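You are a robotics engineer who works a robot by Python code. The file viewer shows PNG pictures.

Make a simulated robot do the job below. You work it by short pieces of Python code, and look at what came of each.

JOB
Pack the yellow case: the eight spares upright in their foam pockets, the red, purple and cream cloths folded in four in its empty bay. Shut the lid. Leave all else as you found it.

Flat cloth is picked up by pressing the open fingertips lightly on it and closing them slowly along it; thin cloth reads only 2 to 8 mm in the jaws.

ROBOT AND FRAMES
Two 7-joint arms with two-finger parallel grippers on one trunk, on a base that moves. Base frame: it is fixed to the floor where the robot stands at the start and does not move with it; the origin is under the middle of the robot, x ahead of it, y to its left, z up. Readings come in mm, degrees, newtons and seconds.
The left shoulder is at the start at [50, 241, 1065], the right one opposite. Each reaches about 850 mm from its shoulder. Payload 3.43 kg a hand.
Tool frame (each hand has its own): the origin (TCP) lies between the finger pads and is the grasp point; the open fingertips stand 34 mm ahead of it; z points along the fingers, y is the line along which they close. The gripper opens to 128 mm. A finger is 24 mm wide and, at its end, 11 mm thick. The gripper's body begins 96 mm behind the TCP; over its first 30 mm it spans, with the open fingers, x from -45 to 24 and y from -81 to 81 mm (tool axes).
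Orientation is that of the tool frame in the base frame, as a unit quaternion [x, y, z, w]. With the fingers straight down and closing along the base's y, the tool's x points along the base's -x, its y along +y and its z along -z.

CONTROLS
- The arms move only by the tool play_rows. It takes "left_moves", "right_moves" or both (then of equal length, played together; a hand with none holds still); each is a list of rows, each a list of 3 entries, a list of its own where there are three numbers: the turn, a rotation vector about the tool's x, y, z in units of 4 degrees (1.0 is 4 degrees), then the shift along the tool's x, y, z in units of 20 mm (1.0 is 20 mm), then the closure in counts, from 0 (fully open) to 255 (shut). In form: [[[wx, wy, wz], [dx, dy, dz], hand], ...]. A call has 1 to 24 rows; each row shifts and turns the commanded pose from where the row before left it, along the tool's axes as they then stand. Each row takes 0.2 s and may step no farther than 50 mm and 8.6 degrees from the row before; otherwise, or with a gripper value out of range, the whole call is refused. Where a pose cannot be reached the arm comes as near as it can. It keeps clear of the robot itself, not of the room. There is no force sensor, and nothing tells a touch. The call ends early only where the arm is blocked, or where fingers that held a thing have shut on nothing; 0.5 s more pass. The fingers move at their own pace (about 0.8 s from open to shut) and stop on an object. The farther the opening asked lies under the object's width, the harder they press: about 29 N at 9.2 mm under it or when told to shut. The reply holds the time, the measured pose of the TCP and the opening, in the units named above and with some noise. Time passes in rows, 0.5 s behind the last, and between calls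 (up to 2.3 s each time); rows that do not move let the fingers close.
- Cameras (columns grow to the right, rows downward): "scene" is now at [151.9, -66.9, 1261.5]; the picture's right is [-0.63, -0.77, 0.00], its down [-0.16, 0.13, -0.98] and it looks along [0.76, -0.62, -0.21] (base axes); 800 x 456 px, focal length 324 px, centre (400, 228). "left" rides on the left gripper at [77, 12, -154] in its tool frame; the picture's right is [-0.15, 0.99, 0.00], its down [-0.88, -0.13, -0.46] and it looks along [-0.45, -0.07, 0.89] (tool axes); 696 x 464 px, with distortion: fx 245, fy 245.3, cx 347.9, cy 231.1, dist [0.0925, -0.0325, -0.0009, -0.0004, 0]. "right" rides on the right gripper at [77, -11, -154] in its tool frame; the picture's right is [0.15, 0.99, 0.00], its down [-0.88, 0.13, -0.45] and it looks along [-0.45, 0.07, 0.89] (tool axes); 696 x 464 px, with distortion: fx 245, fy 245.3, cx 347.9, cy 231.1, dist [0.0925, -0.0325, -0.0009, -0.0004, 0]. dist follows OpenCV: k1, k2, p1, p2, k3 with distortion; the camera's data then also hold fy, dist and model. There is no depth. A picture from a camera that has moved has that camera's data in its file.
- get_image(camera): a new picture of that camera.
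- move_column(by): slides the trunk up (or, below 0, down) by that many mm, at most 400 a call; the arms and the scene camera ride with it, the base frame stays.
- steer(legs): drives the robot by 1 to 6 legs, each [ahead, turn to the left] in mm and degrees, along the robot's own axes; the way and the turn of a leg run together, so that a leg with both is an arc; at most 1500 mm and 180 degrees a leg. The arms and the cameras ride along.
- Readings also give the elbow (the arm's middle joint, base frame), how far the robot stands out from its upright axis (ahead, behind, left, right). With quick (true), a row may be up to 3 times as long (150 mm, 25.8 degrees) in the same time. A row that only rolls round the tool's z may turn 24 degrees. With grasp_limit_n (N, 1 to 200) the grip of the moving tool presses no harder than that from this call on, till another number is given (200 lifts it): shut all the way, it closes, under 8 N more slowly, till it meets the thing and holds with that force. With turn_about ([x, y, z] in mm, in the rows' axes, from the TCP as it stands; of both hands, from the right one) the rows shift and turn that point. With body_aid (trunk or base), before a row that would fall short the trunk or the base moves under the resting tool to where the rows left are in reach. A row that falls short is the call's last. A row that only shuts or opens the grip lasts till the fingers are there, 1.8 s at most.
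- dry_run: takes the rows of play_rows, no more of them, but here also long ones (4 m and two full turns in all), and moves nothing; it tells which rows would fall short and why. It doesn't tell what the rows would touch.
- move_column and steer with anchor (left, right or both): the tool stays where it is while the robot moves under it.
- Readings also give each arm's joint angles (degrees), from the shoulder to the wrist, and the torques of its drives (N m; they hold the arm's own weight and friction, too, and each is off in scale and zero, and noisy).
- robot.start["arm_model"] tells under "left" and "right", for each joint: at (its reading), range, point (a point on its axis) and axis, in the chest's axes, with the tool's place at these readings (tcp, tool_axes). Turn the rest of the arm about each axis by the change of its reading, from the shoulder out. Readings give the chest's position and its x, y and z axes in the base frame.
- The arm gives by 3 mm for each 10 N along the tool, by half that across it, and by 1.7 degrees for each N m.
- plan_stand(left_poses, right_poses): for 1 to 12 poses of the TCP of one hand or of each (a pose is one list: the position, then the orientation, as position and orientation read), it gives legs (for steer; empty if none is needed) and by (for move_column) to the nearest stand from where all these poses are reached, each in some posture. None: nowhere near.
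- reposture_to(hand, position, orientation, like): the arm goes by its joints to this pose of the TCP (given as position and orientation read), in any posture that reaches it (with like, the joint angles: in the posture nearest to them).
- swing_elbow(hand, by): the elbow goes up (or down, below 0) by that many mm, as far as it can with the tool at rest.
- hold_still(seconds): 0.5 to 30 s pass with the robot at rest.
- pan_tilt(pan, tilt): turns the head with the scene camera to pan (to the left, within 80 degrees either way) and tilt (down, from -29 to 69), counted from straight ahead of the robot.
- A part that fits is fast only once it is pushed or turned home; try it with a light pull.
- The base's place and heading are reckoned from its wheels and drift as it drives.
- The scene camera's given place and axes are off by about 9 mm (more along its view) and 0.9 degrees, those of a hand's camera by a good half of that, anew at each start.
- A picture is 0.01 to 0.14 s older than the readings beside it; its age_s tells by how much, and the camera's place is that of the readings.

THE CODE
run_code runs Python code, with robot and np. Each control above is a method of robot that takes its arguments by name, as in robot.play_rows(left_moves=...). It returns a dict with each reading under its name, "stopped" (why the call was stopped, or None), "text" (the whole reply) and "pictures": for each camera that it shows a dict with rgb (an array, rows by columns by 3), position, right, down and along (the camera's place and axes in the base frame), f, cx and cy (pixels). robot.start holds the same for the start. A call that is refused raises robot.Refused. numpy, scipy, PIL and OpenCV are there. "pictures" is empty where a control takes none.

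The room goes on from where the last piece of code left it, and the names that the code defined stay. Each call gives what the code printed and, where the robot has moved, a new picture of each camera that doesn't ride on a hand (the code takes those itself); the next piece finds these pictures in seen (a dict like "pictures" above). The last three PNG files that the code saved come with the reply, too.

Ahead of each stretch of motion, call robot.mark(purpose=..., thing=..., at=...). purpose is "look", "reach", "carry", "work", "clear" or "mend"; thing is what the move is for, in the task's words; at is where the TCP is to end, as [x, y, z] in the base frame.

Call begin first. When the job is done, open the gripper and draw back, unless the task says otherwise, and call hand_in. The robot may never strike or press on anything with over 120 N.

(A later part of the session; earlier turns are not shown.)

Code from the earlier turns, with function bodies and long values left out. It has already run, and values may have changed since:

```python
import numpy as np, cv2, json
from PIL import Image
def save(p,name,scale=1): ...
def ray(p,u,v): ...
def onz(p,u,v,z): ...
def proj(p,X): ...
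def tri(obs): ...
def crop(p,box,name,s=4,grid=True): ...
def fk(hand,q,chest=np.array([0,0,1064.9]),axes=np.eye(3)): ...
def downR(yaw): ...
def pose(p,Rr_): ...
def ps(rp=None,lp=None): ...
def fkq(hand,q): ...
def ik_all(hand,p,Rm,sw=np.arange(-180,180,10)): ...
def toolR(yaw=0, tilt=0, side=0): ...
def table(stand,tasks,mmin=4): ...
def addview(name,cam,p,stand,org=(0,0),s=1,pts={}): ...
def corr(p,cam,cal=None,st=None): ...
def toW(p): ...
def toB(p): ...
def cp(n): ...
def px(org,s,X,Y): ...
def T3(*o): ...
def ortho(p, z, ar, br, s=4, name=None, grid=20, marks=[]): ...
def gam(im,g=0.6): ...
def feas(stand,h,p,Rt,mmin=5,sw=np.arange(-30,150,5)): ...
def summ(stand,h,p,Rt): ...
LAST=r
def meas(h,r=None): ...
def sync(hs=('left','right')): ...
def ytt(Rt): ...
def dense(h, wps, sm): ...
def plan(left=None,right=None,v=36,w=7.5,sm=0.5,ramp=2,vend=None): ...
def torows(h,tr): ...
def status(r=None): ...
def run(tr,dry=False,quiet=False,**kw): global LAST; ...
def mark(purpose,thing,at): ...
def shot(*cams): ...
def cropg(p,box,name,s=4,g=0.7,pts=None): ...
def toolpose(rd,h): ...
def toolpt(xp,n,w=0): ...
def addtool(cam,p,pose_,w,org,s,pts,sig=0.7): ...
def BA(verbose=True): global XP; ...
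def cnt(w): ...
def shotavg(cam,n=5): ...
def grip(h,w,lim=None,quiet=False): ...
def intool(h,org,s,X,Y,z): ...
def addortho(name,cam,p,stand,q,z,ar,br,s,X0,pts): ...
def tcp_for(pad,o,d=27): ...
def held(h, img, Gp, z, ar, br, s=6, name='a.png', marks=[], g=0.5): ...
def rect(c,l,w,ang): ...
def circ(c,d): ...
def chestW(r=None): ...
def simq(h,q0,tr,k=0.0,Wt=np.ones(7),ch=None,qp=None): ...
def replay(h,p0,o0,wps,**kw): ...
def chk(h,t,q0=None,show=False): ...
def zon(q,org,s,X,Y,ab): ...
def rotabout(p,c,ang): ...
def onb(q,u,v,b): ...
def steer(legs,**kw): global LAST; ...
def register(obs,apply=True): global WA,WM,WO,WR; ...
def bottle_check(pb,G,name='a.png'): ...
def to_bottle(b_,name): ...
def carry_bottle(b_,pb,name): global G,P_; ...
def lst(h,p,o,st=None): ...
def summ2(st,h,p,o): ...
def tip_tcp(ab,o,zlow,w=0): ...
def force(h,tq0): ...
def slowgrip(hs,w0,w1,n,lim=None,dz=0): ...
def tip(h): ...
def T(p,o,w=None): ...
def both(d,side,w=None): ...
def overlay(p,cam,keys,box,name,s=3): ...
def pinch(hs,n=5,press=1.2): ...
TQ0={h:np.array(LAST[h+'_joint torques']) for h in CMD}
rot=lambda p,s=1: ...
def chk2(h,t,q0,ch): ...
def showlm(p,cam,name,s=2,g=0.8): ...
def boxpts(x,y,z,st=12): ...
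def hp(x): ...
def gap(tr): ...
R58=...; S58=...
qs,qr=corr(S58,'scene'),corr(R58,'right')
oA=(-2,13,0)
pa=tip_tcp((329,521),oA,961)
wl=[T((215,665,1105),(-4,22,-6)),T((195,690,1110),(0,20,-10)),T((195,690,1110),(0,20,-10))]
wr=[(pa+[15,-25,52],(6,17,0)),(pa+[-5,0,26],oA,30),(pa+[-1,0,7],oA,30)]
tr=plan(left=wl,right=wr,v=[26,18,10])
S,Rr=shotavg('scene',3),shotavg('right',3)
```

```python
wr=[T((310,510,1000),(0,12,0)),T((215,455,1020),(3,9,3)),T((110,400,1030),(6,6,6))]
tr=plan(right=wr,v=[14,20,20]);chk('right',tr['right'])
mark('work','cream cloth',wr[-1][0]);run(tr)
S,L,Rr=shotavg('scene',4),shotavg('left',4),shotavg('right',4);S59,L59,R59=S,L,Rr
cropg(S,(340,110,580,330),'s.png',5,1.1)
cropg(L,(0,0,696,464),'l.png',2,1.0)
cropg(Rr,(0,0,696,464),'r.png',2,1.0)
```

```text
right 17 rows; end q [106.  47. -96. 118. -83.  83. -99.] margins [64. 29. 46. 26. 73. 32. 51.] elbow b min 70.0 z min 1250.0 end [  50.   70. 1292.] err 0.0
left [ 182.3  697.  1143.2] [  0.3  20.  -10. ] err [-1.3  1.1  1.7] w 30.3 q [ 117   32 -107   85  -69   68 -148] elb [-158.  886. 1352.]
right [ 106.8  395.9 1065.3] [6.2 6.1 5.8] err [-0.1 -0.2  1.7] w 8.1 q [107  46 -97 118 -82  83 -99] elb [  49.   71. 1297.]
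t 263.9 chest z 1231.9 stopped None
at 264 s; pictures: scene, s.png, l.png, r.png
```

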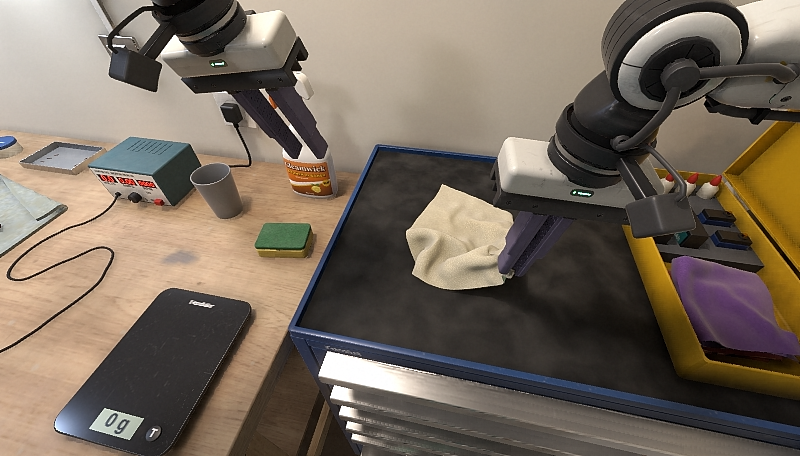

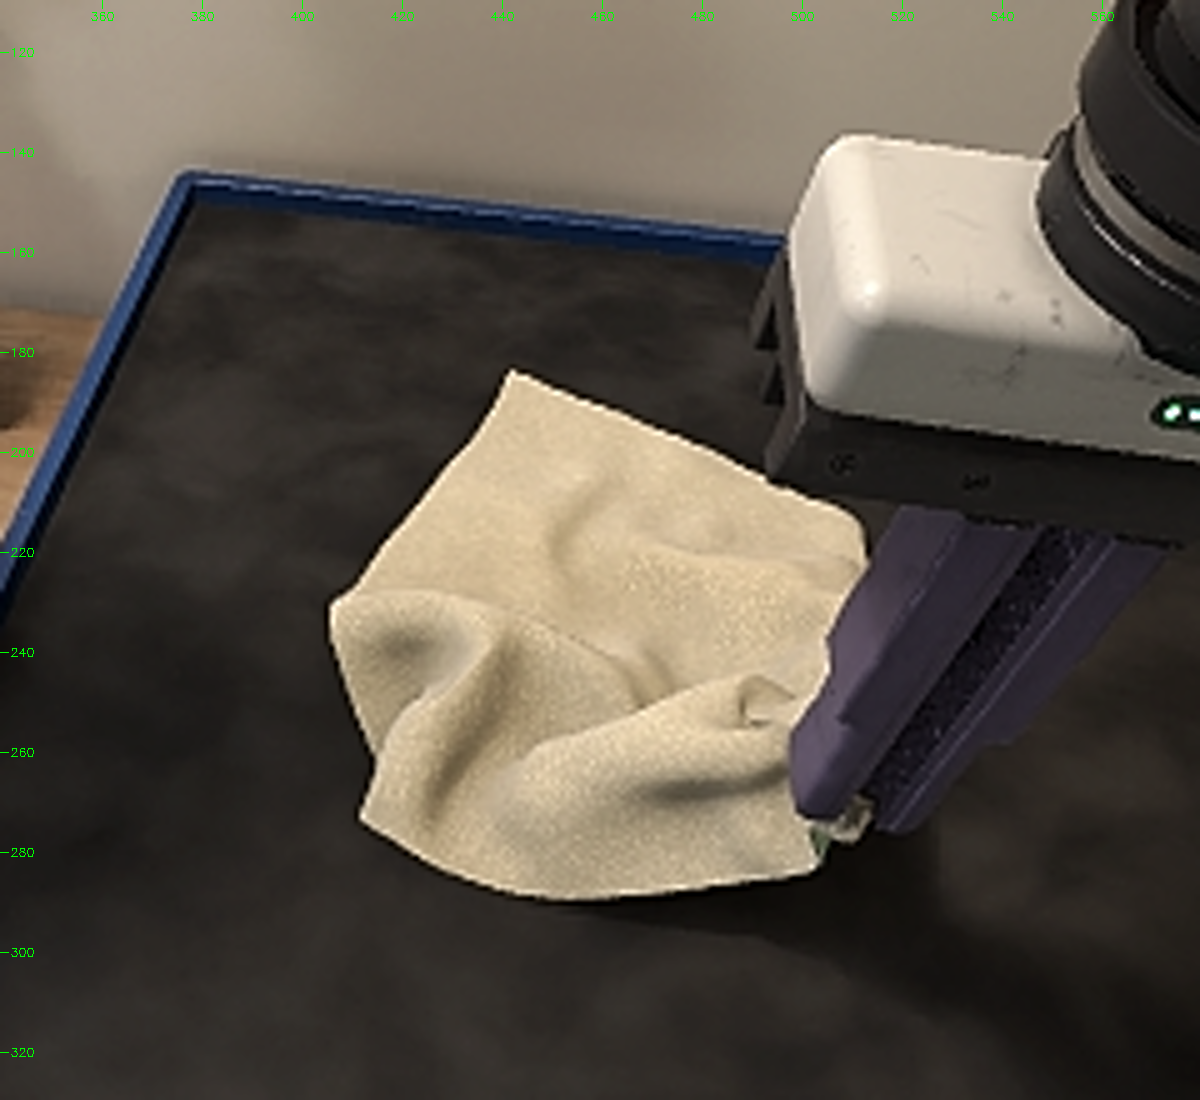

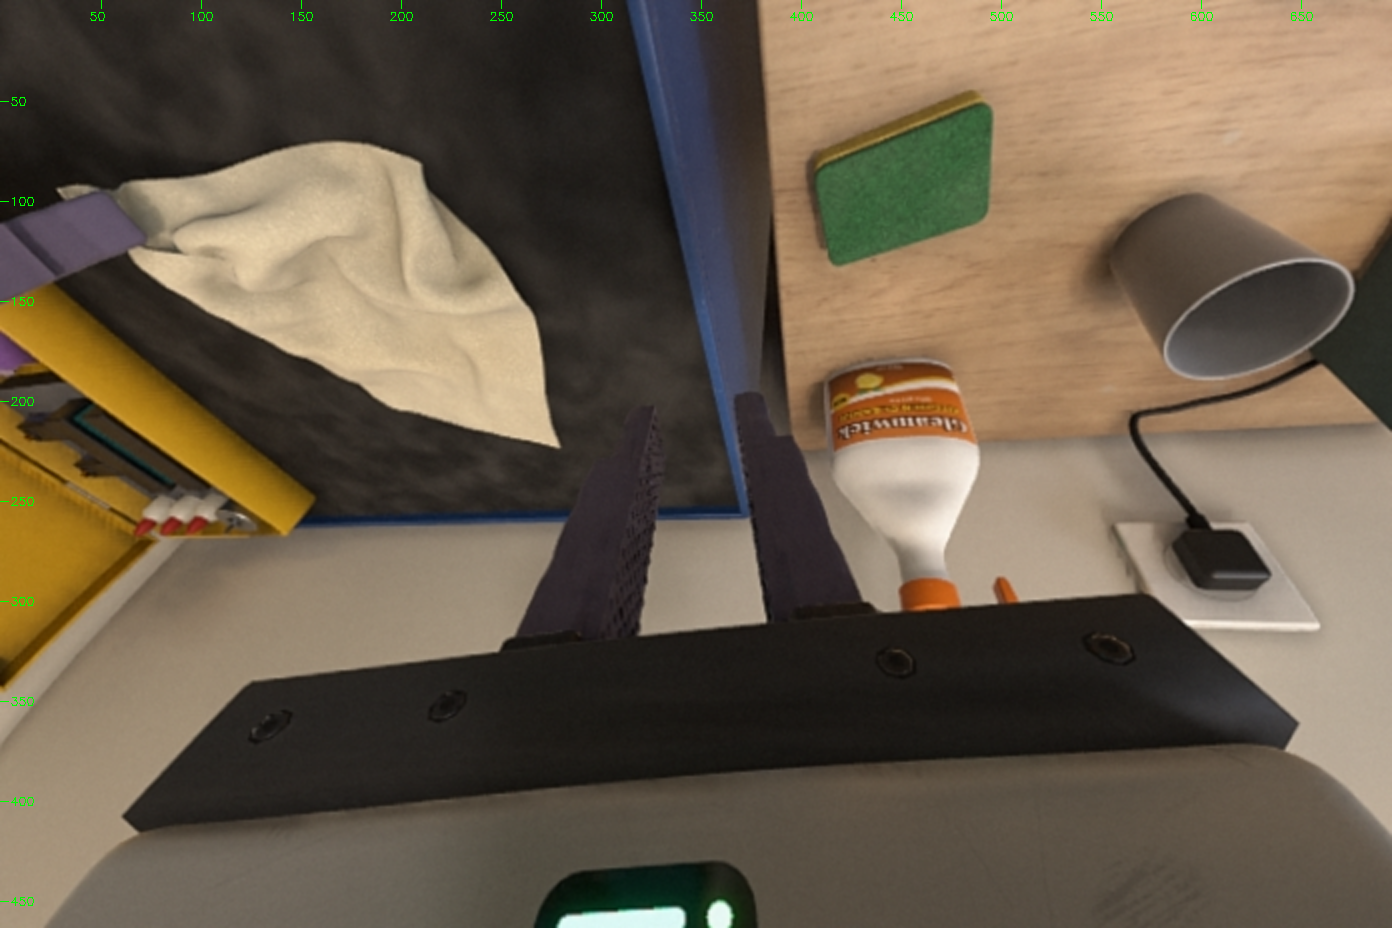

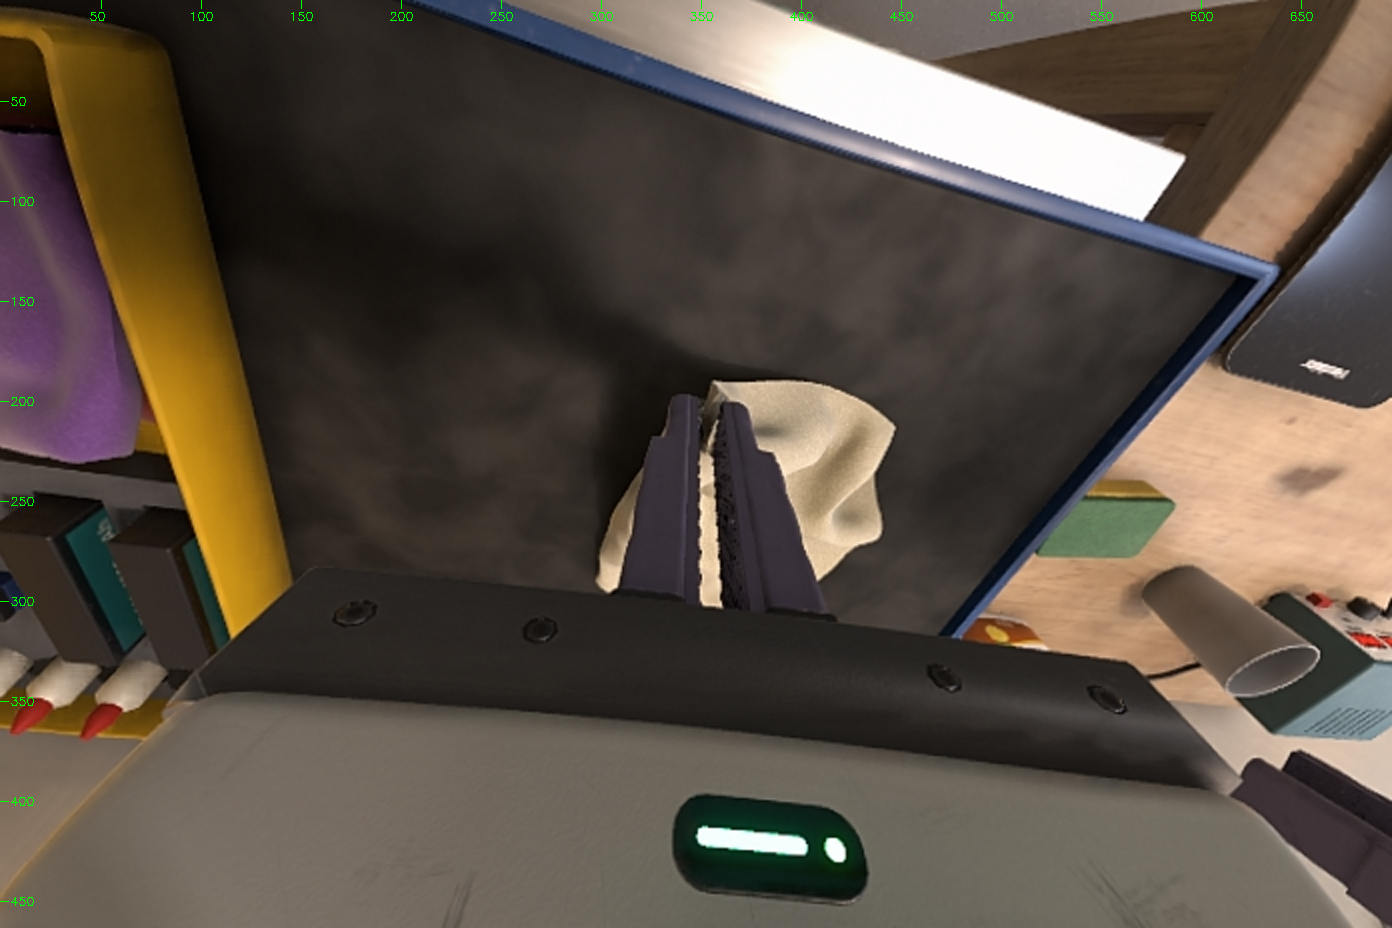

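```python
qs,ql,qr=corr(S59,'scene'),corr(L59,'left'),corr(R59,'right')
so=(340,110)
for n,(s_,l_) in dict(D=((513,370),(560,447)),C=((360,818),(422,161)),m=((330,605),(535,315)),B=((855,515),(390,407)),n=((378,755),(428,192))).items():
    print(n,T3((qs,*px(so,5,*s_)),(ql,*px((0,0),2,*l_))))
print(T3((qs,*px(so,5,360,818)),(qr,*px((0,0),2,896,428))))
a=ortho(qs,965,(90,360),(370,590),3.5);b=ortho(ql,965,(90,360),(370,590),3.5)
Image.fromarray(gam(np.hstack([a,b]),1.4)).save('o.png')
cropg(L59,(20,50,300,240),'l.png',5,1.6)
cropg(R59,(280,170,470,320),'r.png',6,1.5)
```

```text
D (array([351.9, 509.2, 960.9]), [0.6, 0.6])
C (array([123.4, 528.4, 962.7]), [0.7, 0.7])
m (array([213.8, 553.5, 964.2]), [4.2, 4.2])
B (array([290.1, 378.6, 964.2]), [0.4, 0.4])
n (array([137.5, 527.1, 973. ]), [3.2, 3.2])
(array([122.2, 527.8, 965.4]), [0.0, 0.0])
at 264 s; pictures: o.png, l.png, r.png
```

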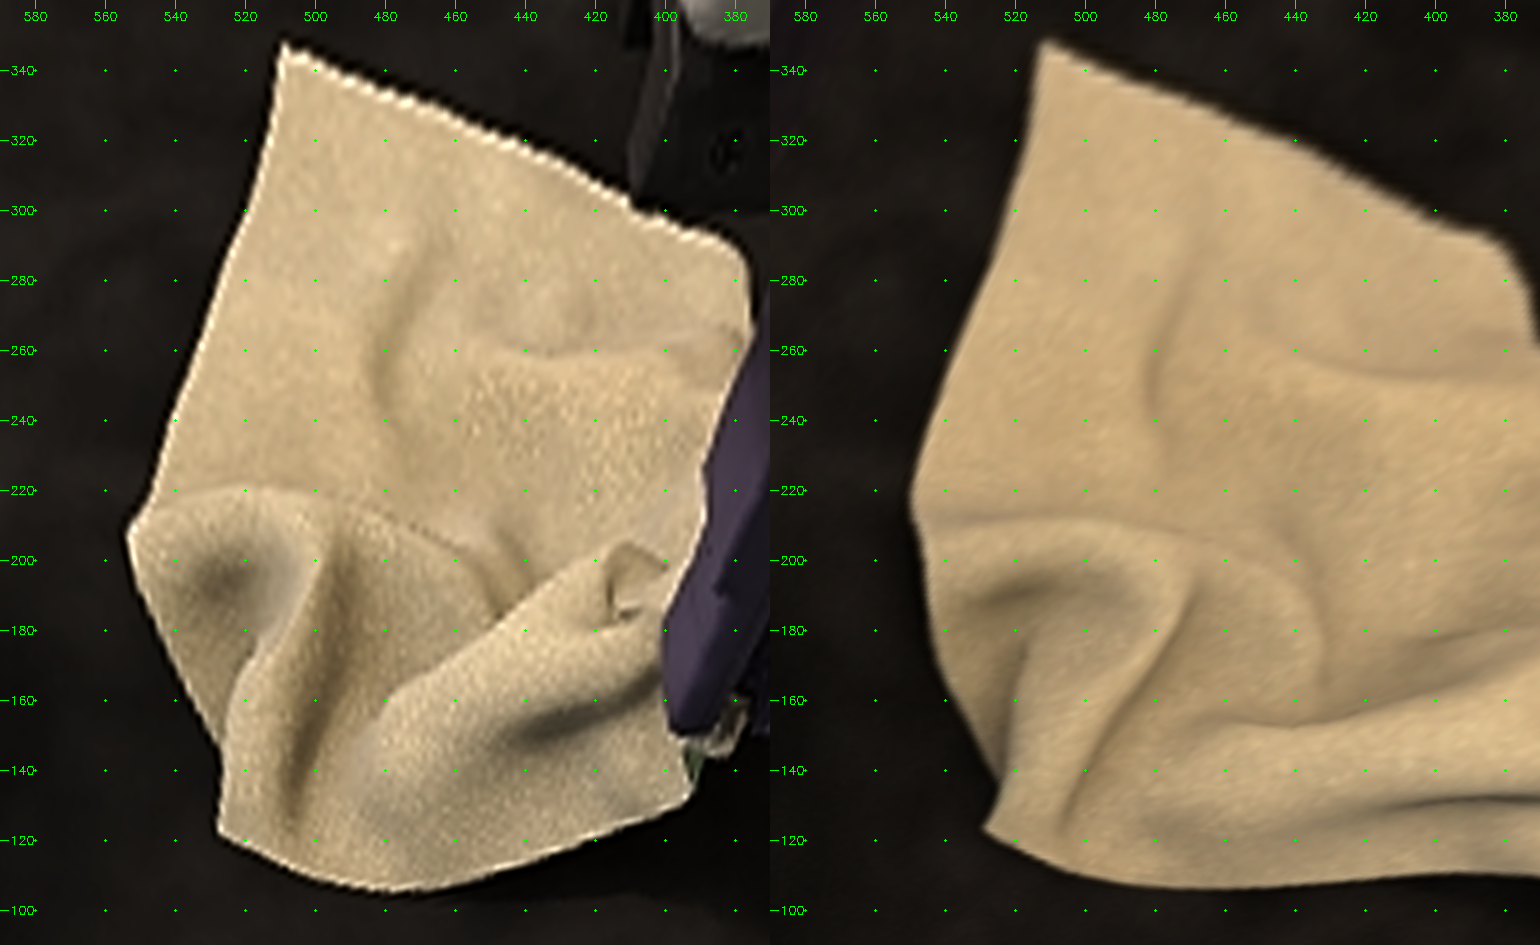

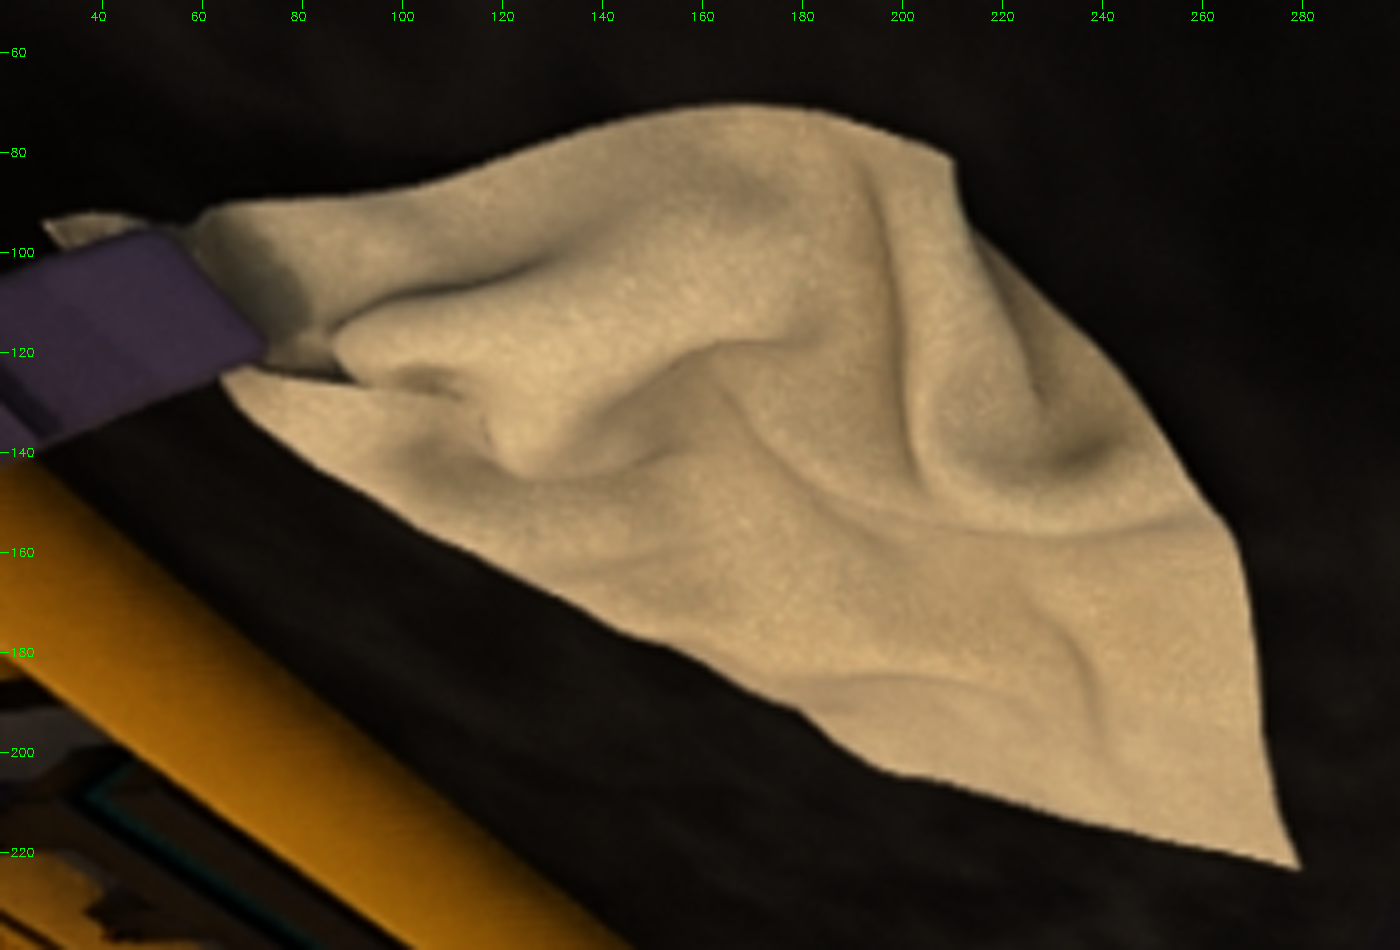

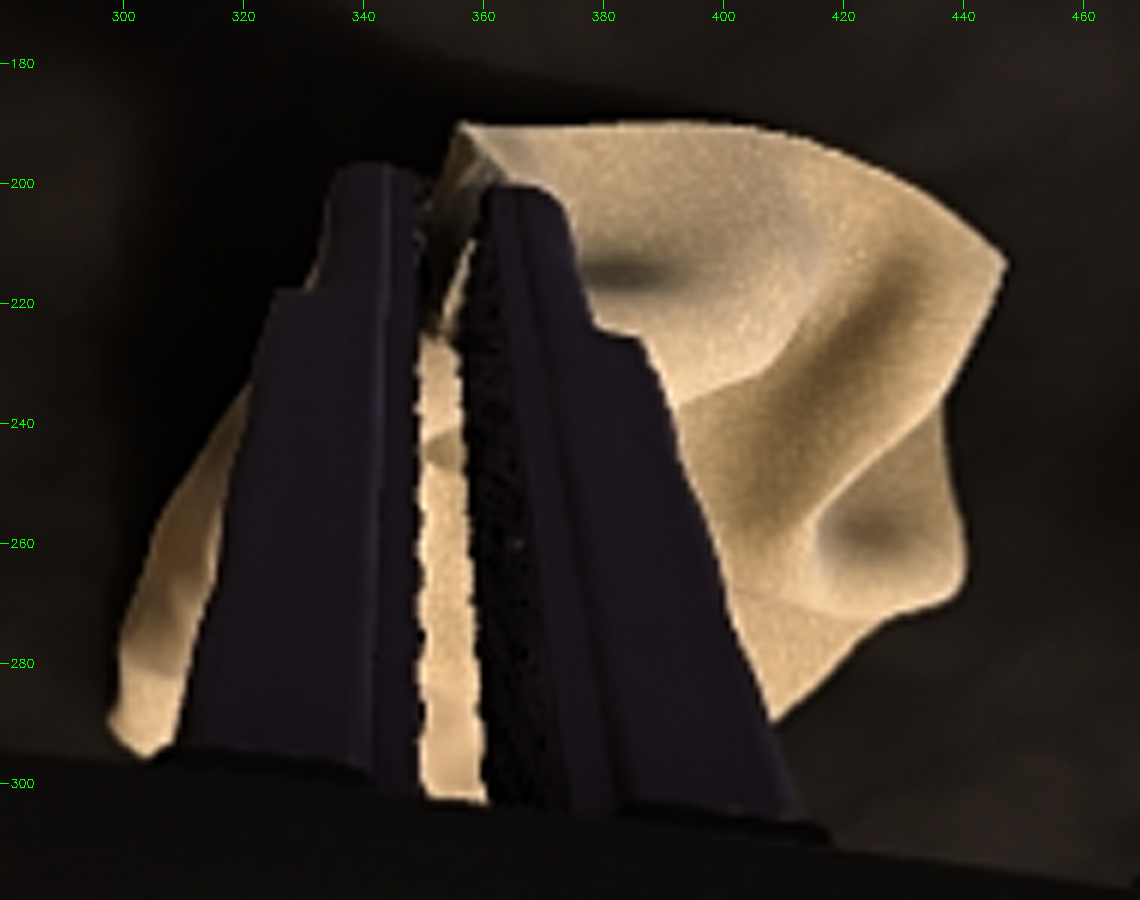

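```python
wr=[T((125,410,1110),(6,6,6)),T((140,420,1210),(6,6,8))]
tr=plan(right=wr,v=[22,22]);chk('right',tr['right']);gap(tr)
mark('work','cream cloth',wr[-1][0]);run(tr)
S,L,Rr=shotavg('scene',4),shotavg('left',4),shotavg('right',4);S60,L60,R60=S,L,Rr
cropg(S,(380,60,620,300),'s.png',5,1.1)
cropg(L,(0,40,350,340),'l.png',4,1.1)
cropg(Rr,(220,80,500,320),'r.png',4,1.1)
```

```text
right 11 rows; end q [ 121.   37.  -87.   93.  -66.  100. -109.] margins [49. 60. 50. 27. 83. 15. 63.] elbow b min 72.0 z min 1299.0 end [  40.  110. 1367.] err 0.0
hand gap [168. 165. 160. 156. 154. 154. 156. 158. 160. 162. 163.]
left [ 182.4  697.1 1143. ] [  0.3  20.  -10. ] err [-1.2  1.2  1.5] w 30.3 q [ 118   32 -107   85  -69   68 -148] elb [-158.  886. 1352.]
right [ 136.5  415.6 1245.3] [6.  6.  7.9] err [-0.5  0.7  1.8] w 8.1 q [ 122   37  -87   93  -65  100 -109] elb [  39.  110. 1369.]
t 266.5 chest z 1231.3 stopped None
at 269 s; pictures: scene, s.png, l.png, r.png
```

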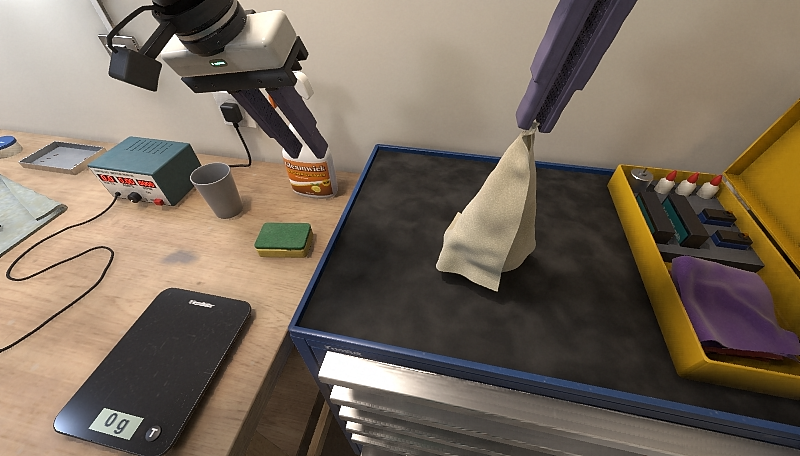

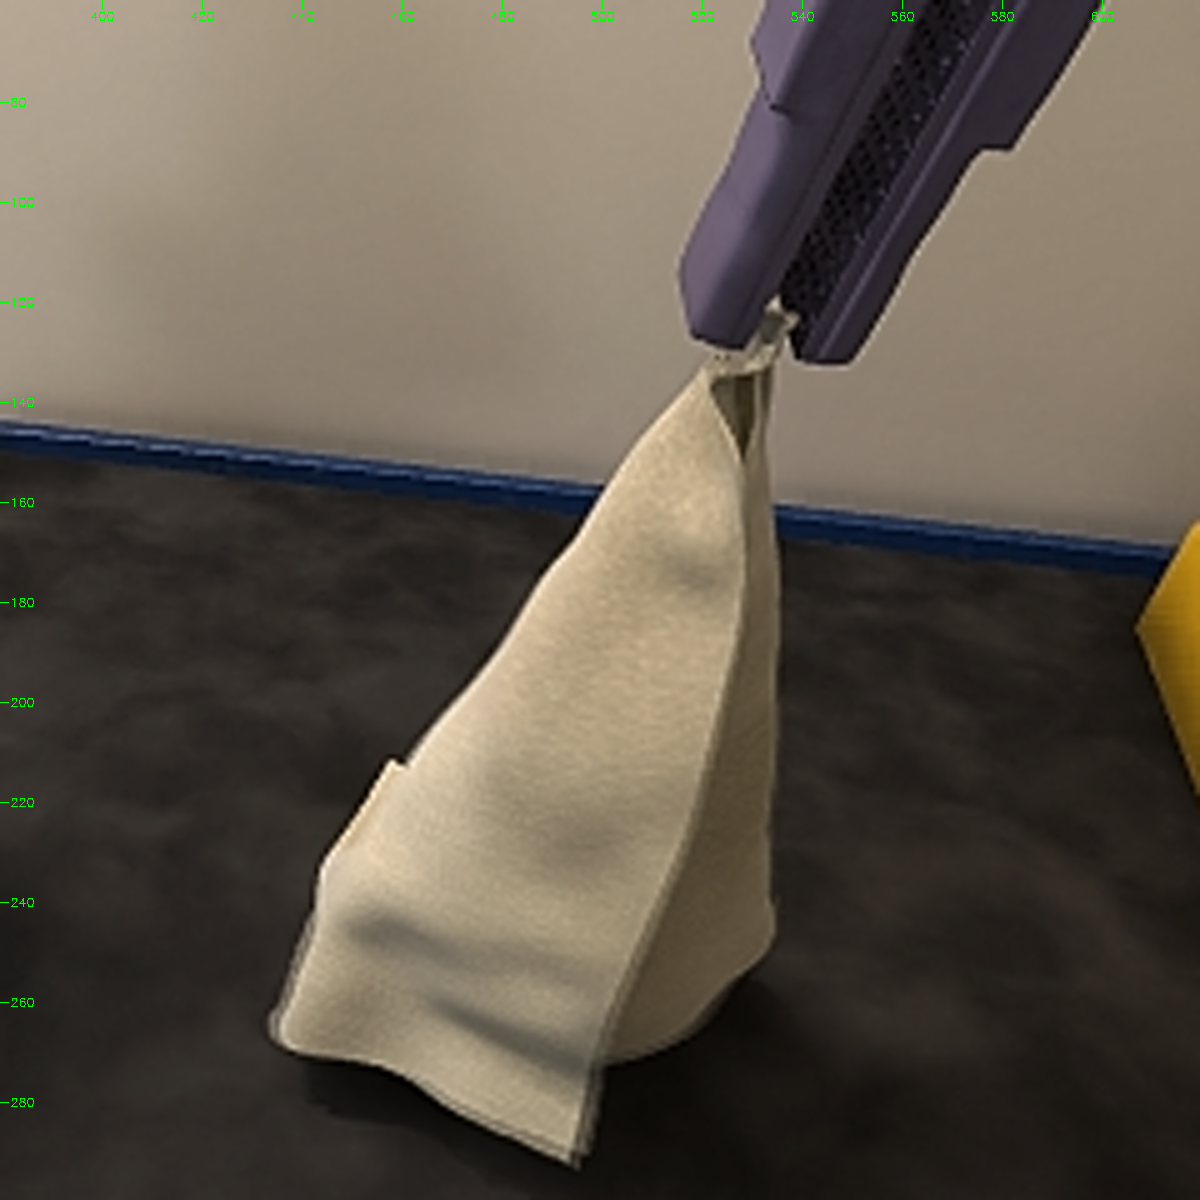

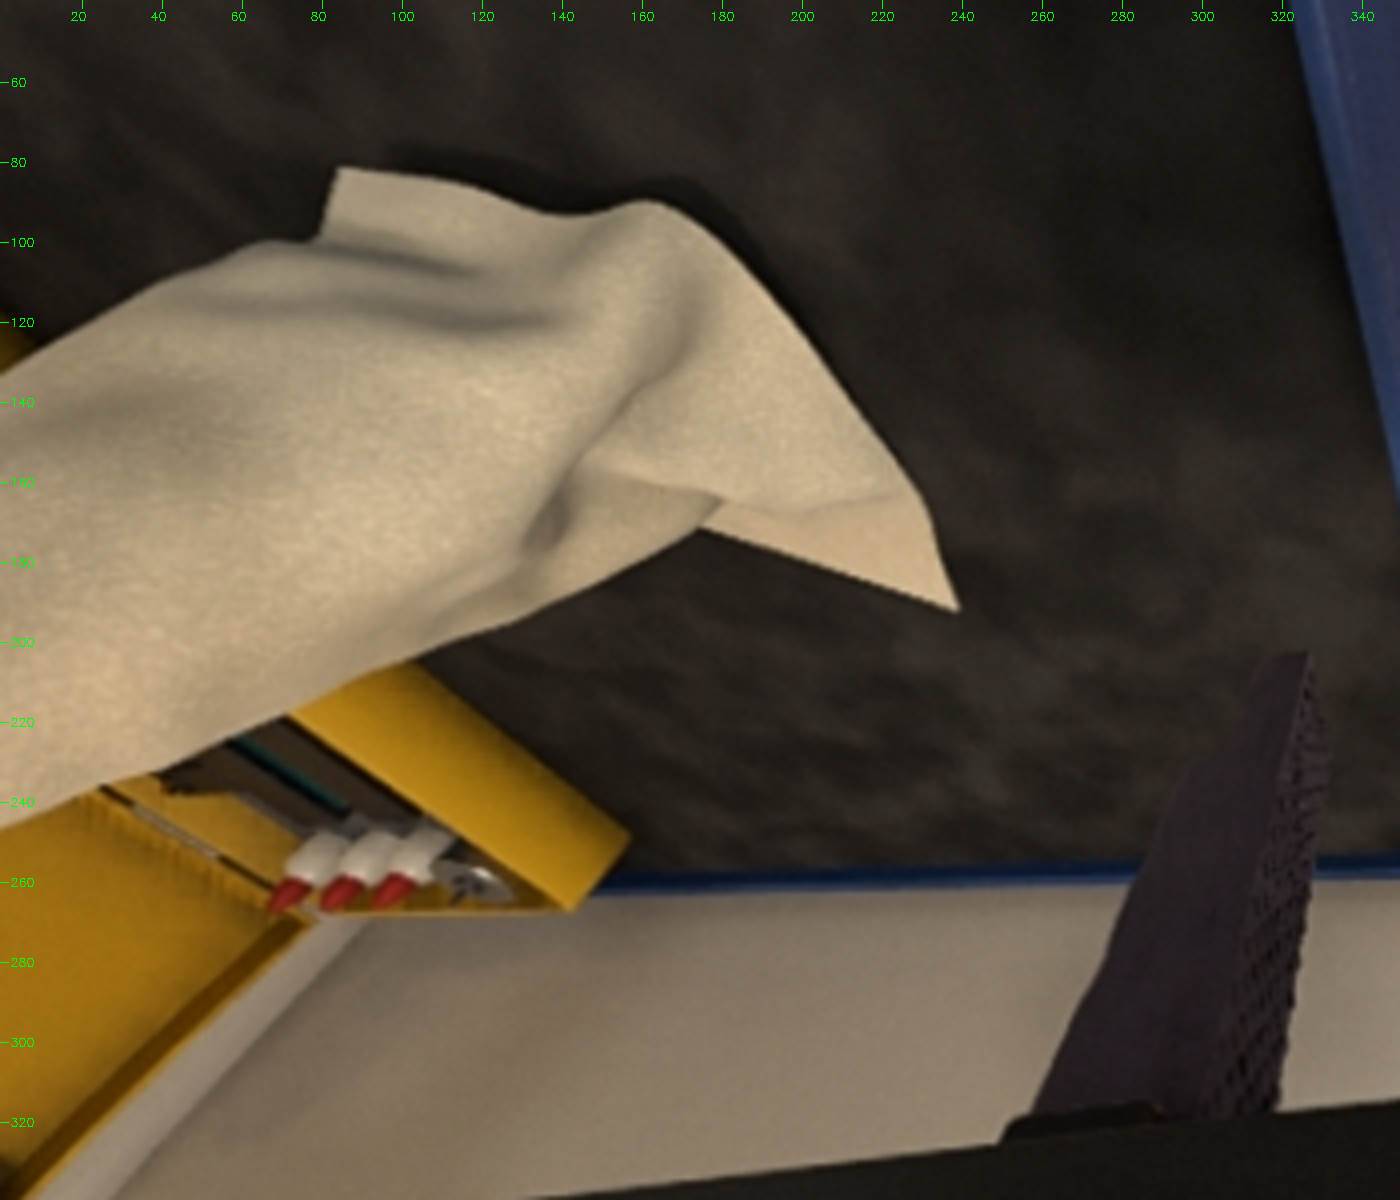

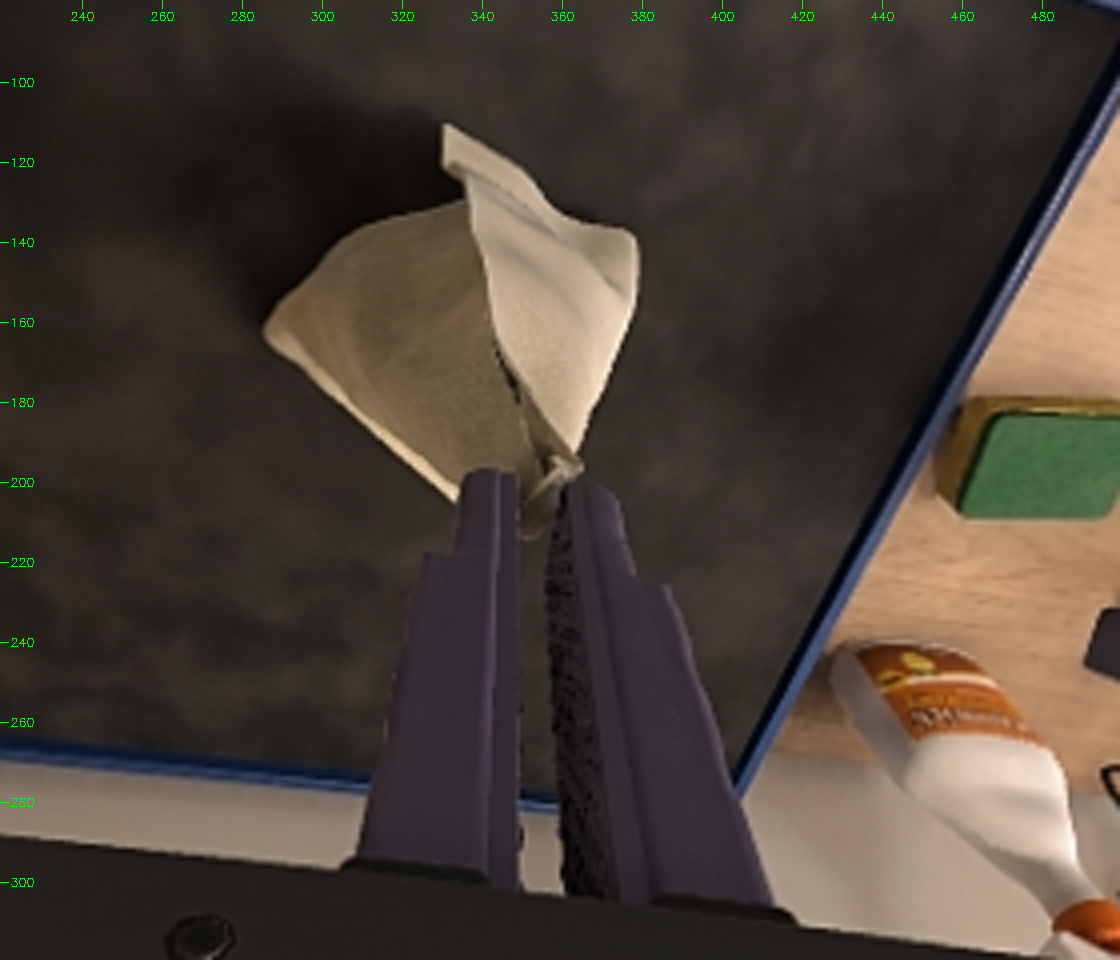

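```python
S,L,Rr=shotavg('scene',4),shotavg('left',4),shotavg('right',4);S60,L60,R60=S,L,Rr
cropg(S,(380,60,620,300),'s.png',5,1.1)
cropg(L,(0,40,350,340),'l.png',4,1.1)
cropg(Rr,(220,80,500,320),'r.png',4,1.1)
qs,ql,qr=corr(S,'scene'),corr(L,'left'),corr(Rr,'right')
ps=lambda X,Y:(qs,*px((380,60),5,X,Y));pl=lambda X,Y:(ql,*px((0,40),4,X,Y));pr=lambda X,Y:(qr,*px((220,80),4,X,Y))
print('C',T3(ps(578,1165),pl(340,167),pr(446,123)))
print('low fold',T3(ps(285,1045),pl(650,200),pr(632,232)))
print('mid',T3(ps(400,1070),pl(560,215)))
print('crease',T3(ps(600,1063),pl(320,238),pr(447,165)))
print('D',T3(ps(392,760),pl(961,611)))
print('B',T3(ps(775,935),pr(262,333)))
```

```text
C (array([ 98.8, 407.1, 987.9]), [1.8, 1.1, 1.0])
low fold (array([118.7, 488.9, 989.1]), [2.6, 0.6, 2.4])
mid (array([118.4, 458.3, 987.9]), [0.3, 0.3])
crease (array([ 110.3,  408.4, 1011.7]), [3.0, 2.3, 1.3])
D (array([277.4, 471.1, 959.8]), [0.4, 0.4])
B (array([190.7, 351.8, 990.3]), [0.5, 0.5])
at 269 s; pictures: s.png, l.png, r.png
```

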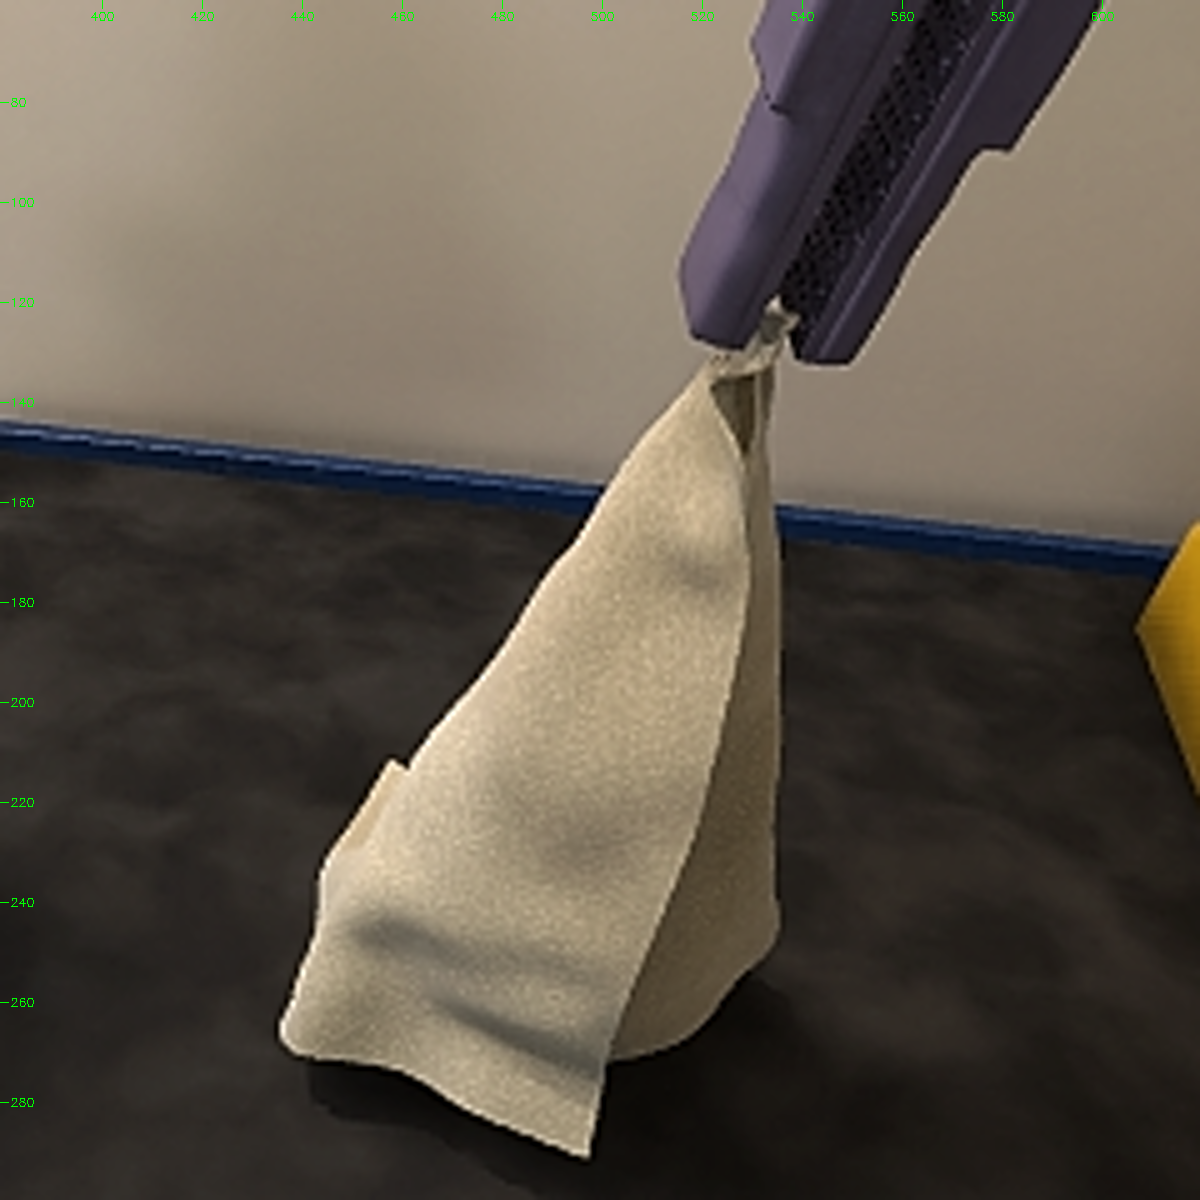

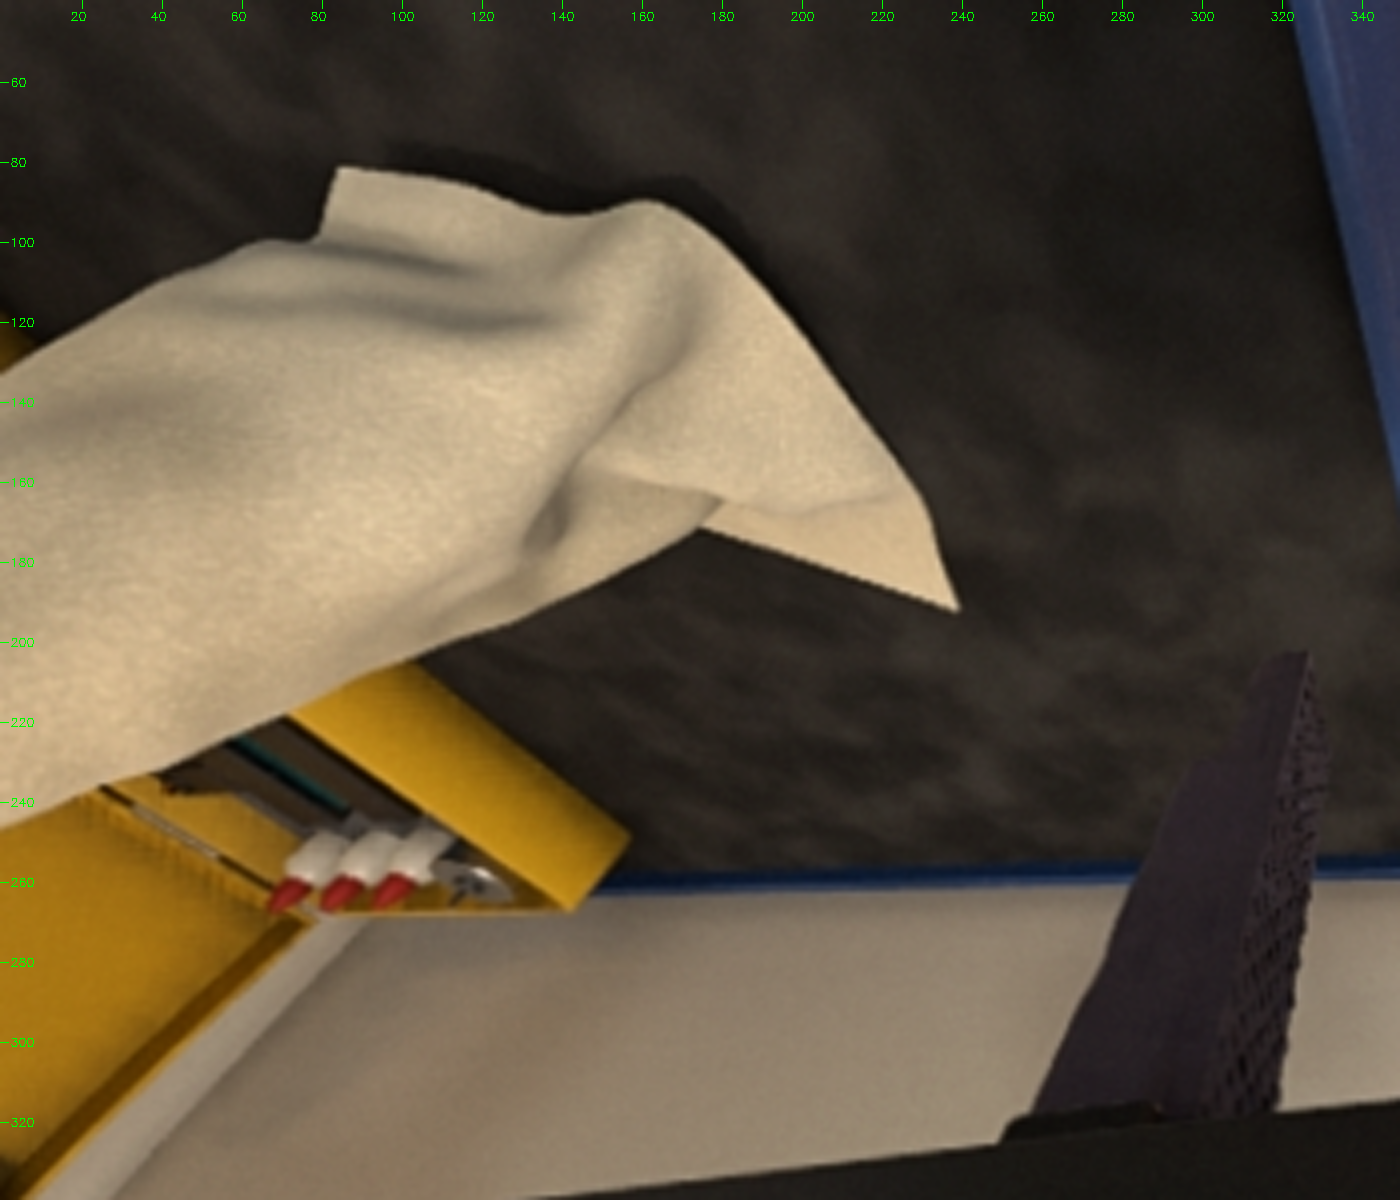

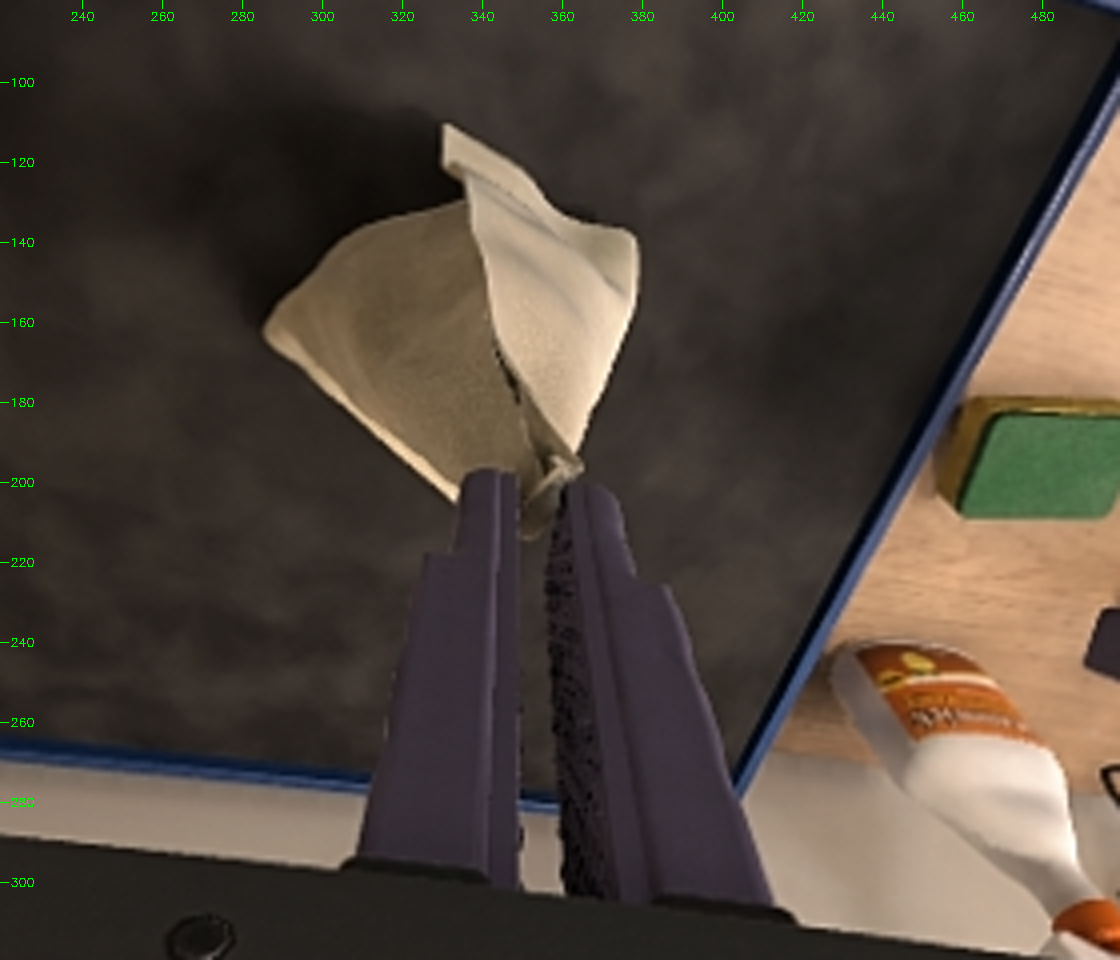

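```python
wr=[T((152,448,1186),(8,7,6)),T((215,440,1128),(14,8,3)),T((298,405,1050),(22,10,0))]
wl=[T((170,665,1100),(18,12,-7)),T((135,620,1080),(45,2,-3)),T((110,555,1055),(68,-6,0),30)]
tr=plan(left=wl,right=wr,v=[20,20,20]);qr_=chk('right',tr['right']);ql_=chk('left',tr['left']);gap(tr)
oC=(68,-6,0);pC=tip_tcp((128,458),oC,961)
t=replay('left',wl[-1][0],wl[-1][1],[(pC+[0,10,35],oC),(pC,oC)]);ql_=chk2('left',t,ql_,None)
gap({'left':t,'right':np.repeat(tr['right'][-1:],len(t),0)})
```

```text
right 15 rows; end q [ 104.   32.  -98.   74.  -84.   85. -144.] margins [49. 54. 49. 51. 80. 16. 28.] elbow b min 113.0 z min 1295.0 end [  77.  146. 1295.] err 0.0
left 15 rows; end q [ 120.    9. -115.   80.  -51.   75.  -68.] margins [48. 32. 32. 59. 94. 37. 27.] elbow b min 780.0 z min 1355.0 end [ -99.  780. 1377.] err 0.0
hand gap [154. 135. 105.  80.  64.  53.  47.  44.  44.  46.  49.  54.  60.  65.  67.]
left 6 rows; end q [ 109.   -9. -118.   68.  -54.   68.  -63.] margins [ 51.  14.  29.  64. 110.  40. 105.] elbow b min 695.0 z min 1320.0 end [ -56.  695. 1320.] err 0.0
hand gap [59. 42. 23. 12. 13. 19.]
at 269 s; pictures: none, as the robot has not moved
```

```python
for oe,pe in (((18,2,12),(300,392,1045)),((10,2,16),(300,392,1045)),((20,4,18),(300,385,1045))):
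    wr=[T((152,448,1186),(8,6,8)),T((215,436,1128),(12,4,10)),T(pe,oe)]
    wl=[T((165,675,1100),(18,12,-7)),T((130,630,1080),(45,2,-3)),T((105,555,1055),(66,-2,0),30)]
    tr=plan(left=wl,right=wr,v=[20,20,20]);qr_=chk('right',tr['right']);ql_=chk('left',tr['left']);gap(tr)
    oC=(66,-2,0);pC=tip_tcp((128,456),oC,961)
    t=replay('left',wl[-1][0],wl[-1][1],[(pC+[0,10,35],oC),(pC,oC)]);ql_=chk2('left',t,ql_,None)
    gap({'left':t,'right':np.repeat(tr['right'][-1:],len(t),0)})
```

```text
right 16 rows; end q [ 100.   33.  -93.   60.  -74.   89. -154.] margins [49. 56. 54. 51. 90. 16. 18.] elbow b min 112.0 z min 1276.0 end [  80.  143. 1276.] err 0.0
left 16 rows; end q [ 121.    7. -115.   83.  -53.   75.  -66.] margins [48. 30. 32. 58. 94. 37. 27.] elbow b min 771.0 z min 1355.0 end [-100.  771. 1385.] err 0.0
hand gap [155. 141. 118.  97.  86.  79.  75.  74.  74.  77.  81.  86.  93. 102. 108. 111.]
left 7 rows; end q [ 110.  -11. -118.   68.  -56.   69.  -62.] margins [ 49.  12.  29.  62. 108.  40. 106.] elbow b min 680.0 z min 1324.0 end [ -56.  680. 1324.] err 0.0
hand gap [105.  93.  77.  62.  51.  53.  57.]
right 16 rows; end q [  99.   36.  -92.   64.  -73.   85. -146.] margins [49. 57. 55. 51. 91. 16. 26.] elbow b min 112.0 z min 1271.0 end [  76.  124. 1271.] err 0.0
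left 16 rows; end q [ 121.    7. -115.   83.  -53.   75.  -66.] margins [48. 30. 32. 58. 94. 37. 27.] elbow b min 771.0 z min 1355.0 end [-100.  771. 1385.] err 0.0
hand gap [155. 141. 118.  97.  86.  78.  75.  74.  75.  78.  84.  91. 100. 109. 116. 120.]
left 7 rows; end q [ 110.  -11. -118.   68.  -56.   69.  -62.] margins [ 49.  12.  29.  62. 108.  40. 106.] elbow b min 680.0 z min 1324.0 end [ -56.  680. 1324.] err 0.0
hand gap [114. 101.  85.  71.  60.  59.  57.]
right 16 rows; end q [  98.   37.  -90.   62.  -71.   86. -159.] margins [49. 57. 56. 51. 91. 16. 13.] elbow b min 112.0 z min 1266.0 end [  75.  119. 1266.] err 0.0
left 16 rows; end q [ 121.    7. -115.   83.  -53.   75.  -66.] margins [48. 30. 32. 58. 94. 37. 27.] elbow b min 771.0 z min 1355.0 end [-100.  771. 1385.] err 0.0
hand gap [155. 141. 117.  97.  85.  78.  74.  74.  77.  83.  90.  98. 107. 117. 124. 128.]
left 7 rows; end q [ 110.  -11. -118.   68.  -56.   69.  -62.] margins [ 49.  12.  29.  62. 108.  40. 106.] elbow b min 680.0 z min 1324.0 end [ -56.  680. 1324.] err 0.0
hand gap [121. 107.  87.  71.  61.  63.  66.]
at 269 s; pictures: none, as the robot has not moved
```

```python
wr=[T((152,448,1186),(8,6,8)),T((215,436,1128),(10,4,11)),T((296,394,1048),(10,2,16))]
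tr=plan(left=wl,right=wr,v=[18,18,18])
mark('work','cream cloth',wr[-1][0]);run(tr)
S,L,Rr=shotavg('scene',4),shotavg('left',4),shotavg('right',4);S61,L61,R61=S,L,Rr
cropg(S,(380,110,600,330),'s.png',5,1.1)
cropg(L,(0,0,696,464),'l.png',2,1.0)
cropg(Rr,(0,0,696,464),'r.png',2,1.0)
```

```text
left [ 104.4  557.  1090.6] [66.1 -1.9  0.1] err [-1.1  0.9  1.6] w 30.3 q [ 122    7 -115   83  -54   76  -66] elb [-101.  772. 1386.]
right [ 296.8  385.  1082.7] [10.2  2.1 15.9] err [0.3 0.5 2. ] w 8.1 q [ 100   36  -92   65  -72   86 -145] elb [  75.  124. 1274.]
t 272.5 chest z 1231.1 stopped None
at 272 s; pictures: scene, s.png, l.png, r.png
```

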